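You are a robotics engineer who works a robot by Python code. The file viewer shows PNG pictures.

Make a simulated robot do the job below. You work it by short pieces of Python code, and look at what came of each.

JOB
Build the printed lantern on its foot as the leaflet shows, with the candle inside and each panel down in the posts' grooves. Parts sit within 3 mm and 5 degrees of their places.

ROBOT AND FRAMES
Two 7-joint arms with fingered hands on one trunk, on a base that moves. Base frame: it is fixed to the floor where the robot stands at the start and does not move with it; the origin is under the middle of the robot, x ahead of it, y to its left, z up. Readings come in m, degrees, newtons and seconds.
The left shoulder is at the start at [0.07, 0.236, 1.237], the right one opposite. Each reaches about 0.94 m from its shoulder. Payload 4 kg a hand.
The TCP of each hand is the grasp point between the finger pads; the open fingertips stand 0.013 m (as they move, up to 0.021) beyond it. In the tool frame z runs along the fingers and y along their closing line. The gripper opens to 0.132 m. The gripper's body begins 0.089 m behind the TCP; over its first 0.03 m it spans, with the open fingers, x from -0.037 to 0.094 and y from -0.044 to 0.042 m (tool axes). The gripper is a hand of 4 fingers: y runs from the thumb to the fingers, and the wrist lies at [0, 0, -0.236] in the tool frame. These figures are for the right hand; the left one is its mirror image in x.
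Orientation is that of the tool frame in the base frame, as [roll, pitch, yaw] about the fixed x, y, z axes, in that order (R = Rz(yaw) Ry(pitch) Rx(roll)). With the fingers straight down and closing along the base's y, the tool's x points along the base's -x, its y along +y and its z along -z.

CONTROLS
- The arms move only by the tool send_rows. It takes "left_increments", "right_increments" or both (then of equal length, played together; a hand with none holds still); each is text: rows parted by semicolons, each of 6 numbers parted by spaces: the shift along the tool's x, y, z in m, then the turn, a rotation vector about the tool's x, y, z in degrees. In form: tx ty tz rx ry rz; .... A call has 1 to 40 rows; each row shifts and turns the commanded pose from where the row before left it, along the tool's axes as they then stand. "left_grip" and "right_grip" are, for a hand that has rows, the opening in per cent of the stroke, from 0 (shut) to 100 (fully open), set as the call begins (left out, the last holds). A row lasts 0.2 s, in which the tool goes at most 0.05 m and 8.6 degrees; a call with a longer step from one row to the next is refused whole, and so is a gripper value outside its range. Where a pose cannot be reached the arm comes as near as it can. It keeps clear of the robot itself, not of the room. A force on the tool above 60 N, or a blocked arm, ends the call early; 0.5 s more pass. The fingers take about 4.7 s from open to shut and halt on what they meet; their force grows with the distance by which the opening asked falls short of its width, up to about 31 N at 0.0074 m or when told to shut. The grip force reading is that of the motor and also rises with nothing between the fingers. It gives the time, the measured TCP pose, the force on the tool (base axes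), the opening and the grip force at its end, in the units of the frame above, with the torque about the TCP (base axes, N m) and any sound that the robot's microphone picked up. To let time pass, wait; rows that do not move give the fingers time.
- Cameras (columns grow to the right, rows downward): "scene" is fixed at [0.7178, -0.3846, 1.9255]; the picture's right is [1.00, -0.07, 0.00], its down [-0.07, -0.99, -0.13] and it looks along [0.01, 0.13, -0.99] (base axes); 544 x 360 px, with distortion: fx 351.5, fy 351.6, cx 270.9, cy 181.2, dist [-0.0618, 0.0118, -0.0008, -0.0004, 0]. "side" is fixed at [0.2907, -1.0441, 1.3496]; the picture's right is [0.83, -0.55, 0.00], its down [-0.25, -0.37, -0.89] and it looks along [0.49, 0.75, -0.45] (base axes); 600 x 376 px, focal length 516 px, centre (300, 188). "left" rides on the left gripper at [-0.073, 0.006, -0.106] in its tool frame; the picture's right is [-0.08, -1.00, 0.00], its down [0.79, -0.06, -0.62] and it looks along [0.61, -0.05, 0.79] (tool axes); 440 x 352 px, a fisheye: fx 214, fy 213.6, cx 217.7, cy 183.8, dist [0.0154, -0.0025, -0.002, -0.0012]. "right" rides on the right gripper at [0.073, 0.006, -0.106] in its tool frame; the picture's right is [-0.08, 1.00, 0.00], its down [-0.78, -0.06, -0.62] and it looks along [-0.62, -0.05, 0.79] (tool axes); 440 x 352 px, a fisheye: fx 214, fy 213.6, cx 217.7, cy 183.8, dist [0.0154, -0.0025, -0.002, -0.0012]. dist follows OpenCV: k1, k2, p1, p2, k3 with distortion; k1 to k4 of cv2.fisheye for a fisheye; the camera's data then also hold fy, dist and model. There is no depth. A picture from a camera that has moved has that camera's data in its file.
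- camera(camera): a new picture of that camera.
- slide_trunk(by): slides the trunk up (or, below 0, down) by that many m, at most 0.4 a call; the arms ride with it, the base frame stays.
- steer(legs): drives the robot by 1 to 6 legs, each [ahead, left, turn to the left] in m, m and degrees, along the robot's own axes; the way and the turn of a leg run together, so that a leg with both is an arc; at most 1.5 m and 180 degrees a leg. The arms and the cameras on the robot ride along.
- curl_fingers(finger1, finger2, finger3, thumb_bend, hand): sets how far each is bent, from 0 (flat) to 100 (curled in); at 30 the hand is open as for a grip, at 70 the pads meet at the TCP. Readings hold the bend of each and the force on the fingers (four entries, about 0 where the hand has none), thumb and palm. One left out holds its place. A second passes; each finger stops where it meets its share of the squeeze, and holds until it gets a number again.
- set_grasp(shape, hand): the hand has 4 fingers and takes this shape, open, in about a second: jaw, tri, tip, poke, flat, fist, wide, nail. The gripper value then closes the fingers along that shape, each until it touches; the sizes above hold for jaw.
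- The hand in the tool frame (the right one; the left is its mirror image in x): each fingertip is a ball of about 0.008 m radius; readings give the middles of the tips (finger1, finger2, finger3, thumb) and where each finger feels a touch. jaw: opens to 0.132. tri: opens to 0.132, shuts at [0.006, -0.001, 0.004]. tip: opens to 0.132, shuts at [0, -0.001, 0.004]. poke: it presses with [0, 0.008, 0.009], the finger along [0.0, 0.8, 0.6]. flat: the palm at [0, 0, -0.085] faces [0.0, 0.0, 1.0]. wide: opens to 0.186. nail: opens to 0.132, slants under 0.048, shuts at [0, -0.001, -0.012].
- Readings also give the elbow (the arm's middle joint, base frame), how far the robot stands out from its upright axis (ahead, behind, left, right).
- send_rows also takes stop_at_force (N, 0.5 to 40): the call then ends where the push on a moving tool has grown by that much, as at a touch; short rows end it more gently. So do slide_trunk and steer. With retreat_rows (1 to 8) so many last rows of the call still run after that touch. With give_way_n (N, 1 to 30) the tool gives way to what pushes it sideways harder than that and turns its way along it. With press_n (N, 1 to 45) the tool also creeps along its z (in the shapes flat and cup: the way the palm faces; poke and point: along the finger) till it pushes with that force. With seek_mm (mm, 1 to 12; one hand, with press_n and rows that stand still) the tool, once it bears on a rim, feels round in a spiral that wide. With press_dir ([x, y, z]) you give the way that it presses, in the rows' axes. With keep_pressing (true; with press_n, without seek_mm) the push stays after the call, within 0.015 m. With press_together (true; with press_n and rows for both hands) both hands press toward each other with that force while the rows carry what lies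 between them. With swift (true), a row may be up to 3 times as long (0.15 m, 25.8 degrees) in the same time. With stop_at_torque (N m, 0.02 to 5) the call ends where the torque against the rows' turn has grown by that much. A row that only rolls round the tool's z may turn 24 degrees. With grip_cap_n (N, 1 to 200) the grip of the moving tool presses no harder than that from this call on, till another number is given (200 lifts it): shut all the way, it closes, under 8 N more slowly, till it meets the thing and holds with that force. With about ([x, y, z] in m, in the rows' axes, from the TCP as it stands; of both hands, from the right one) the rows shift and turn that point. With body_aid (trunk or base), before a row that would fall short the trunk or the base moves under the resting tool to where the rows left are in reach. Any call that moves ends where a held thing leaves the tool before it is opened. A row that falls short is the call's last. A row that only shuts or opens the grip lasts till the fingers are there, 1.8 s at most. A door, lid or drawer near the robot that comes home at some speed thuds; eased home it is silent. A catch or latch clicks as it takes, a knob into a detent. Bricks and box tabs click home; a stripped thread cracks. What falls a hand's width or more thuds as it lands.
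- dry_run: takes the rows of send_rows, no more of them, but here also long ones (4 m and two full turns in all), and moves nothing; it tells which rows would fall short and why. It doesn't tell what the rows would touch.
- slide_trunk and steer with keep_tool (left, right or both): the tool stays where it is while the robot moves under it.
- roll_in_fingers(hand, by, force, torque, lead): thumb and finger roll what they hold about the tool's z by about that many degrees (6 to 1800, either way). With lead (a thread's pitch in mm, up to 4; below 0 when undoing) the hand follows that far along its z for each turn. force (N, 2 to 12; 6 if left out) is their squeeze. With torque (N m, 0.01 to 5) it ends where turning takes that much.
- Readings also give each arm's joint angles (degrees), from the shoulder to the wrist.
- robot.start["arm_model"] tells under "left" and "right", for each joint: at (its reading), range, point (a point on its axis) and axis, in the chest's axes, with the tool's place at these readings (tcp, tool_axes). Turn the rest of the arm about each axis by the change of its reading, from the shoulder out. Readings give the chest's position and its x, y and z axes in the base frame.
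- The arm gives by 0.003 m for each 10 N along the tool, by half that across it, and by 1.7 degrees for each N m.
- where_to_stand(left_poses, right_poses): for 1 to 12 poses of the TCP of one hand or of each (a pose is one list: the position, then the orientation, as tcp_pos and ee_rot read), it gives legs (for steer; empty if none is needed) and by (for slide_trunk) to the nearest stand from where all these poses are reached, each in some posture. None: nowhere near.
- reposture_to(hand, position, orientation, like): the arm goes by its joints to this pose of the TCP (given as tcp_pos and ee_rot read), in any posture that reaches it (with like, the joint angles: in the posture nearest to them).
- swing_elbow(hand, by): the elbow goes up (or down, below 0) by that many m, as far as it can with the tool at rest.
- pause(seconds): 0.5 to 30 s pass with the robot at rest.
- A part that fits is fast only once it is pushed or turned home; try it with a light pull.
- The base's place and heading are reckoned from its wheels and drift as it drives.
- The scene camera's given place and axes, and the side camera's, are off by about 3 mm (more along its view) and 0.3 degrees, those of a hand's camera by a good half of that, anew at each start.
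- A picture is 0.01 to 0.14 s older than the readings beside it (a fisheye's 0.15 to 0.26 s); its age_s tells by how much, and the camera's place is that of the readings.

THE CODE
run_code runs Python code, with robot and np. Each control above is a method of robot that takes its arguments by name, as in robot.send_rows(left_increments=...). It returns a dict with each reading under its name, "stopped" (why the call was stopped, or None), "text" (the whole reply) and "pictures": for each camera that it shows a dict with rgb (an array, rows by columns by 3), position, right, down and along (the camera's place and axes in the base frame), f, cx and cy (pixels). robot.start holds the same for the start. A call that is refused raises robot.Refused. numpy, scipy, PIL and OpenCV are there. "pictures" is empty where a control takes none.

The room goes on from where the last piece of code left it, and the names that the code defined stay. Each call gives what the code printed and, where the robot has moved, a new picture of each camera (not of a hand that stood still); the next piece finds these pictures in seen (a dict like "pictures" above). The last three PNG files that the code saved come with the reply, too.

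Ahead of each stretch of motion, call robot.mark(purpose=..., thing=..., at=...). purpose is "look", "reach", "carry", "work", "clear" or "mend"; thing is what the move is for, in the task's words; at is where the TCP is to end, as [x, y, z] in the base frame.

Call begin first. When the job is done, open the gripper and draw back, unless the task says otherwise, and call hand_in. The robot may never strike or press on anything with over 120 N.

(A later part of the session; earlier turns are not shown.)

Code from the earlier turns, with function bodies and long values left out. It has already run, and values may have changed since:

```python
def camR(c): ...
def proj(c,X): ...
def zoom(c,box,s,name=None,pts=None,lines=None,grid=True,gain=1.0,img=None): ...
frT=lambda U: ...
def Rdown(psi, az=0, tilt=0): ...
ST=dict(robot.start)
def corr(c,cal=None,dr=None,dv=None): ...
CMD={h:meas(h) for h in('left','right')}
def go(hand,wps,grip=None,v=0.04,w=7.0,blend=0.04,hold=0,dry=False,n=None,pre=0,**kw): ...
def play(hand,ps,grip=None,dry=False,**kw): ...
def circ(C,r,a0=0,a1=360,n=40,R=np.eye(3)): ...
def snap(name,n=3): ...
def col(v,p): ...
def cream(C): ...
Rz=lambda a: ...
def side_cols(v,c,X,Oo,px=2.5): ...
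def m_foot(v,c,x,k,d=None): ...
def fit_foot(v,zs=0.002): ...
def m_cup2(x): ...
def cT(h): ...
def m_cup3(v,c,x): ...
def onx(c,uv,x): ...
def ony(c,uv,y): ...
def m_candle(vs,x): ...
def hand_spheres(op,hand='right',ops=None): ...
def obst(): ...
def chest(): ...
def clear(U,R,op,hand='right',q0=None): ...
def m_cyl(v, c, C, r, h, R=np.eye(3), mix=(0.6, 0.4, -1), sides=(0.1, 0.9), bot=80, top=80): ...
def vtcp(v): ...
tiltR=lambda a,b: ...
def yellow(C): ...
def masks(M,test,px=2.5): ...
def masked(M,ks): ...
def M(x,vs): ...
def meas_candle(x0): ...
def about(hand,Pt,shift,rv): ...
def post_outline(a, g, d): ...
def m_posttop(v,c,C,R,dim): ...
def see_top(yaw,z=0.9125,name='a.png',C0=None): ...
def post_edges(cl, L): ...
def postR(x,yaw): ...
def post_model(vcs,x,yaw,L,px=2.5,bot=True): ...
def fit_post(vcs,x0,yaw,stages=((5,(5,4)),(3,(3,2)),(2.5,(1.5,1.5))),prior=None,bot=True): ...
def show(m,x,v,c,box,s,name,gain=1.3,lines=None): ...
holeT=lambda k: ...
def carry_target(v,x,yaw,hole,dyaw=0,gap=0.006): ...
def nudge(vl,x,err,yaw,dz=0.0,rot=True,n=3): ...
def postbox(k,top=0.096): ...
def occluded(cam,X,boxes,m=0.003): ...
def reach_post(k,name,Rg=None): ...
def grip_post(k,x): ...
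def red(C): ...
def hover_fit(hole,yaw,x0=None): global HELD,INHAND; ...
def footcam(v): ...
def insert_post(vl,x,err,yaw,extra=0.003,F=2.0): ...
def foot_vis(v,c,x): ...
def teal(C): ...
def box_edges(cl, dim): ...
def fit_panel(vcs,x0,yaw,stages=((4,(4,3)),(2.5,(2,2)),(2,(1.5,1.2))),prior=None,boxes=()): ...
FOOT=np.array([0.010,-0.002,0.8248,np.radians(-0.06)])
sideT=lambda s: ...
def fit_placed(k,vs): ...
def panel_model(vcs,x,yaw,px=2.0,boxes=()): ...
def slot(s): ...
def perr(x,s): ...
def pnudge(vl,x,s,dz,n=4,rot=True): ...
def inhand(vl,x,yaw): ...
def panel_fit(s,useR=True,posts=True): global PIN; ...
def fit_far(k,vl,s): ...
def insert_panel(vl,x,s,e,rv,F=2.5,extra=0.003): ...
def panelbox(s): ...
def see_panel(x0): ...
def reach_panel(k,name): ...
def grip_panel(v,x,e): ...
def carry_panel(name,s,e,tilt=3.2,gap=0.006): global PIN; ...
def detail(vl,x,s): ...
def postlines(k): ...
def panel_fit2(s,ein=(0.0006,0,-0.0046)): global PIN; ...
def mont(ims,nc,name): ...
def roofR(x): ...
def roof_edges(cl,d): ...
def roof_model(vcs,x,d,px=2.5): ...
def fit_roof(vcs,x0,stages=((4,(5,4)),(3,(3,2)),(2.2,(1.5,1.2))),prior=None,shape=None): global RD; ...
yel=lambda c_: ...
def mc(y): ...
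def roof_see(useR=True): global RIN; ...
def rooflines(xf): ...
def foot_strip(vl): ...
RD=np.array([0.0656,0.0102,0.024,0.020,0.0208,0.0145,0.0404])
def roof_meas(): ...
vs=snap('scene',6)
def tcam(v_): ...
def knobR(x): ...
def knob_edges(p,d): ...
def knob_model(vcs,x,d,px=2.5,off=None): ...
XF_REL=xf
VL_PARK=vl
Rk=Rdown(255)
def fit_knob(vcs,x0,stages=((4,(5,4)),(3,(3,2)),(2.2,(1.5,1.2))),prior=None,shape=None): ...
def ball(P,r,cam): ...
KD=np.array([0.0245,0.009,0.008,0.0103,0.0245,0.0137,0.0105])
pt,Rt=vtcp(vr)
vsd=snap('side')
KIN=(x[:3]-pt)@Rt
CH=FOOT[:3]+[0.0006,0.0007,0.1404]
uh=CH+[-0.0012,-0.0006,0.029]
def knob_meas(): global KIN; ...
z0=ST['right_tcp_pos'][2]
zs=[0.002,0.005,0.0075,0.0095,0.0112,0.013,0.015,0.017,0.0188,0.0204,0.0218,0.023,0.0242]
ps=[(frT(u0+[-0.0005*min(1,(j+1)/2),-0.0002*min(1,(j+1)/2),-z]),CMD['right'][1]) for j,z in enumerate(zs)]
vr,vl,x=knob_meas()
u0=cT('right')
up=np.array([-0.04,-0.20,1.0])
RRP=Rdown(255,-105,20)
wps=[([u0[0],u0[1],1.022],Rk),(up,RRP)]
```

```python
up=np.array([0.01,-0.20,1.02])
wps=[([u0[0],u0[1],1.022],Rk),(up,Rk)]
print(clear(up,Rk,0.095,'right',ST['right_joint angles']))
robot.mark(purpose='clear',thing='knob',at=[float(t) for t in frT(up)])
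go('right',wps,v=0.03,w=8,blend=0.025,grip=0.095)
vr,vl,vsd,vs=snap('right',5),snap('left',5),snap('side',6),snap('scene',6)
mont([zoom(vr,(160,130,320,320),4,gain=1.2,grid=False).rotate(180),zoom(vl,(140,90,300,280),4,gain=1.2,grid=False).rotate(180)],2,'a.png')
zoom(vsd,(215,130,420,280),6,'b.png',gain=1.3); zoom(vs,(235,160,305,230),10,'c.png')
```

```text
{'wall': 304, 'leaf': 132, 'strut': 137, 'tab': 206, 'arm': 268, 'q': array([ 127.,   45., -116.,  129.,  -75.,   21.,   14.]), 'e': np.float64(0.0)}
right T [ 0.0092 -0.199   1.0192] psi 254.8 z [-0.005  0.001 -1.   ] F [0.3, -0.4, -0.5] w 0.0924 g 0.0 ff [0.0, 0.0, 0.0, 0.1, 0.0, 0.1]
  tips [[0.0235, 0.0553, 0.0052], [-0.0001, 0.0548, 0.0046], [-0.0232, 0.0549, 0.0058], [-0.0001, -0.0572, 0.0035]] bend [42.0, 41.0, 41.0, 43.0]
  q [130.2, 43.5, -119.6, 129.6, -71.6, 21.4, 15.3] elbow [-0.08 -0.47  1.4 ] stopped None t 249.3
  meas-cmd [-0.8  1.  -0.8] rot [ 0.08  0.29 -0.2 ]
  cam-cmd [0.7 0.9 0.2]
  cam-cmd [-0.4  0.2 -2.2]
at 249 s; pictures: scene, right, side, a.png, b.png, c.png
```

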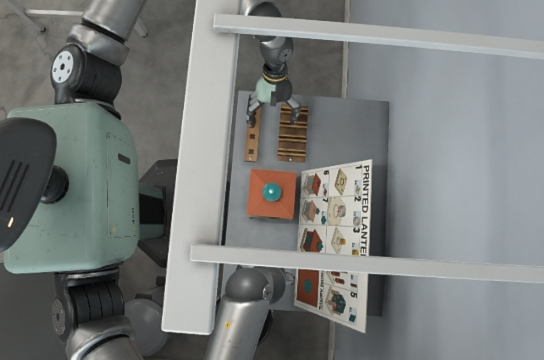

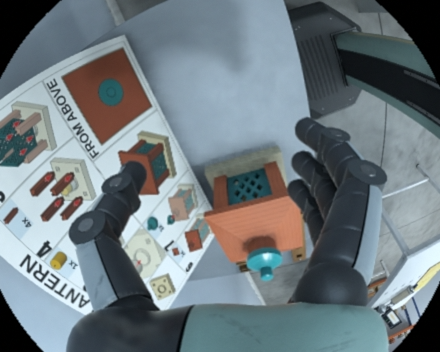

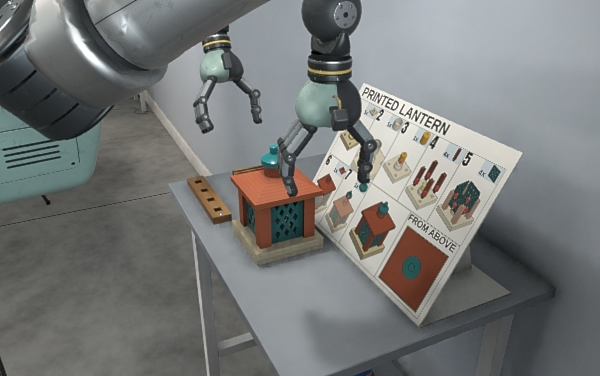

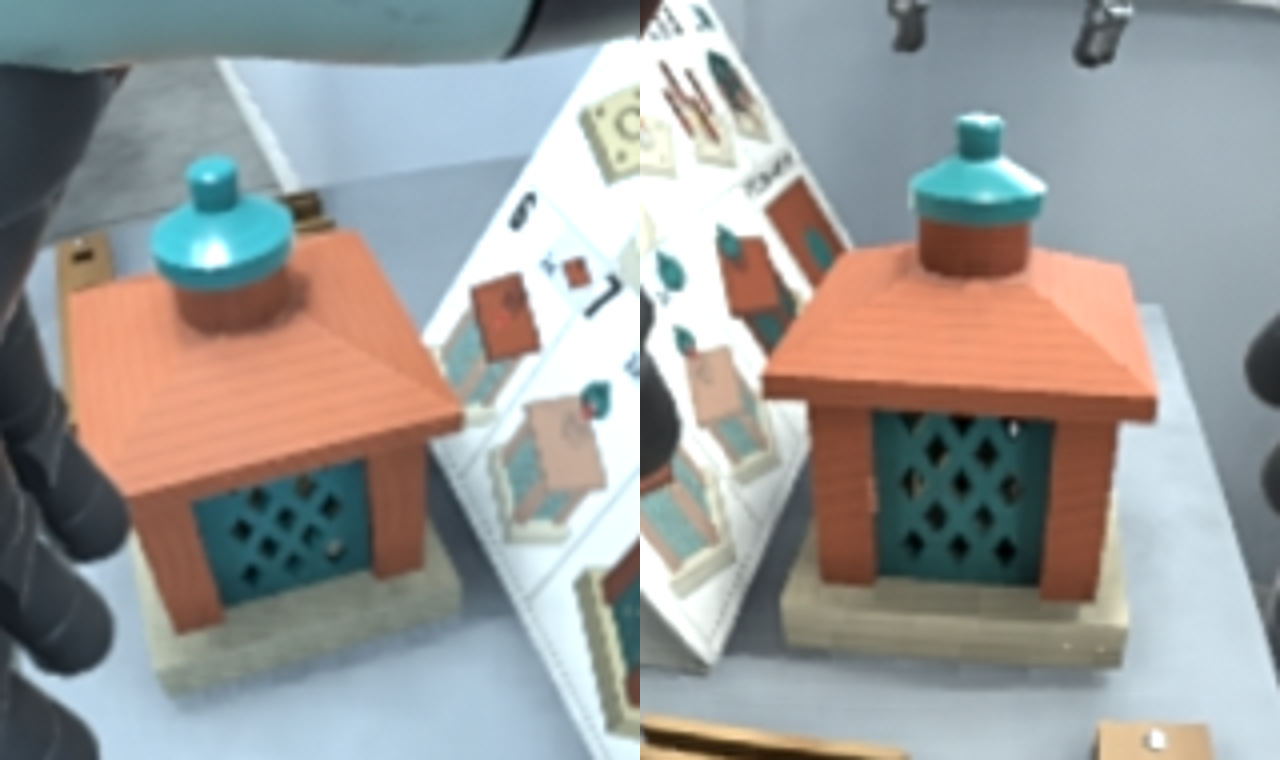

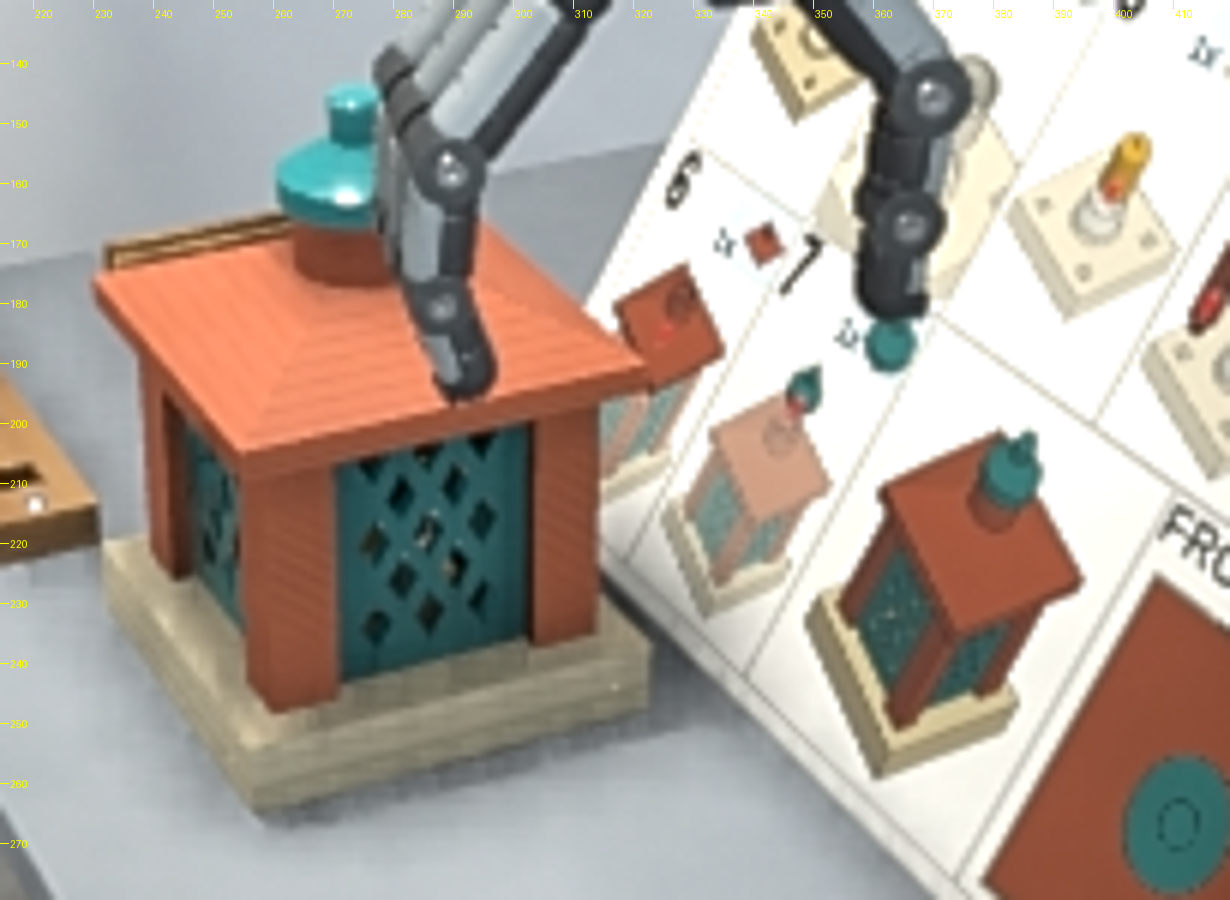

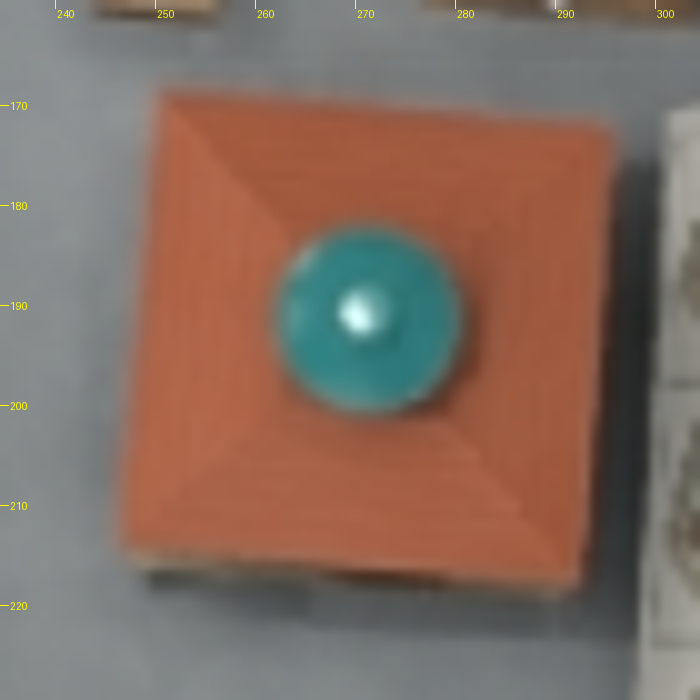

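```python
out=[]; x0=XF_REL+np.r_[FOOT[:3],0,0,0]
for v_ in (vr,vl,vs):
    c=corr(v_)
    xr_,_,mr=fit_roof([(v_,c)],x0,stages=((3,(3,2)),(2.2,(1.5,1.2))),prior=lambda y:np.r_[(y[:3]-x0[:3])/0.001,(y[3:]-[0,0,x0[5]])/0.003])
    R=roofR(xr_)@Rz(-x0[5]); d=dict(c); d['position']=R.T@(c['position']-xr_[:3])-[0,0,RD[6]]; d['right'],d['down'],d['along']=camR(c)@R; out.append((v_,d))
xk2,_,m=fit_knob(out,[0,0,0.010,0,0],stages=((3,(3,2)),(2.2,(1.5,1.2))))
# before/after the knob in the parked left camera: has the roof or anything under it shifted?
import cv2
g=lambda v_:cv2.cvtColor(np.asarray(v_['rgb'],np.float32),cv2.COLOR_RGB2GRAY)
for nm,(a,b,c_,d_) in dict(roof=(168,205,160,275),foot=(105,160,170,270)).items(): print(nm,cv2.phaseCorrelate(g(VL_PARK)[a:b,c_:d_].copy(),g(vl)[a:b,c_:d_].copy())[0])
mont([zoom(VL_PARK,(190,200,245,260),10),zoom(vl,(190,200,245,260),10)],2,'a.png')
```

```text
roof [ 10.4  -5.8 924.5] tilt/yaw [-0.29  0.18 -0.51]  rms 0.17 97 [0.1 0.3 0.3 2.2 2.8 2.1]
roof [  9.4   2.2 925. ] tilt/yaw [-0.19 -0.03 -0.48]  rms 0.22 91 [0.1 0.5 0.2 3.7 2.1 1.9]
roof [ 11.7  -2.5 930.8] tilt/yaw [-0.01  0.   -0.7 ]  rms 0.12 102 [0.1 0.2 1.4 3.  3.  2.4]
knob [-0.5  0.1 10. ] tilt [0.22 0.31]  rms 0.22 236 [0.1 0.1 0.1 5.  4.9]
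roof (-0.12636967012998213, -0.022009954185129743)
foot (-0.2684955048282305, -0.08315737996775852)
at 249 s; pictures: a.png
```

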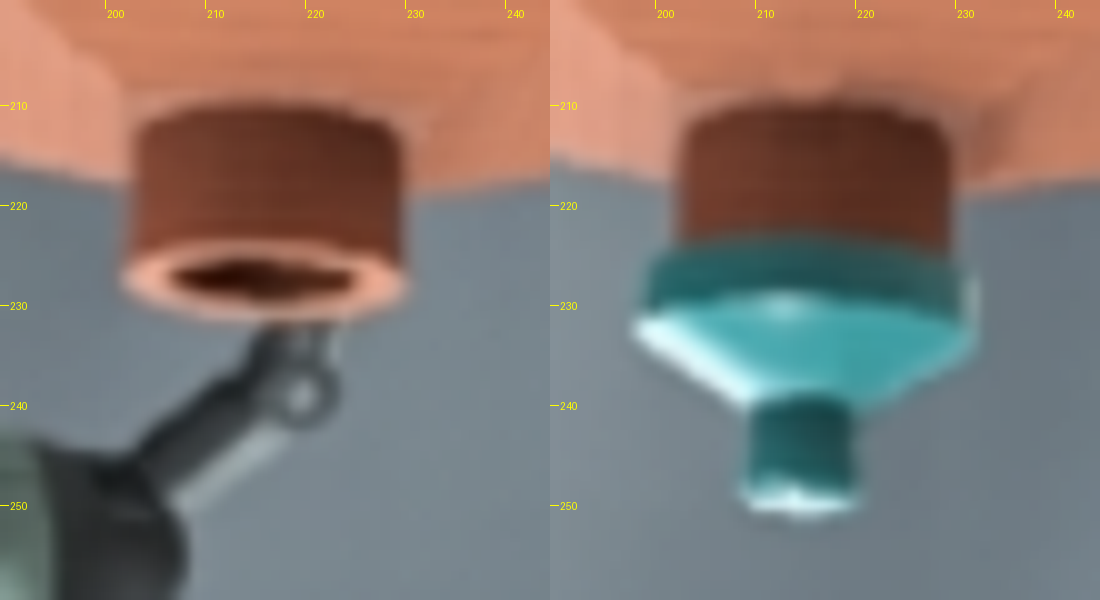

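Request:
hand_in()

```text
Handed in.
```

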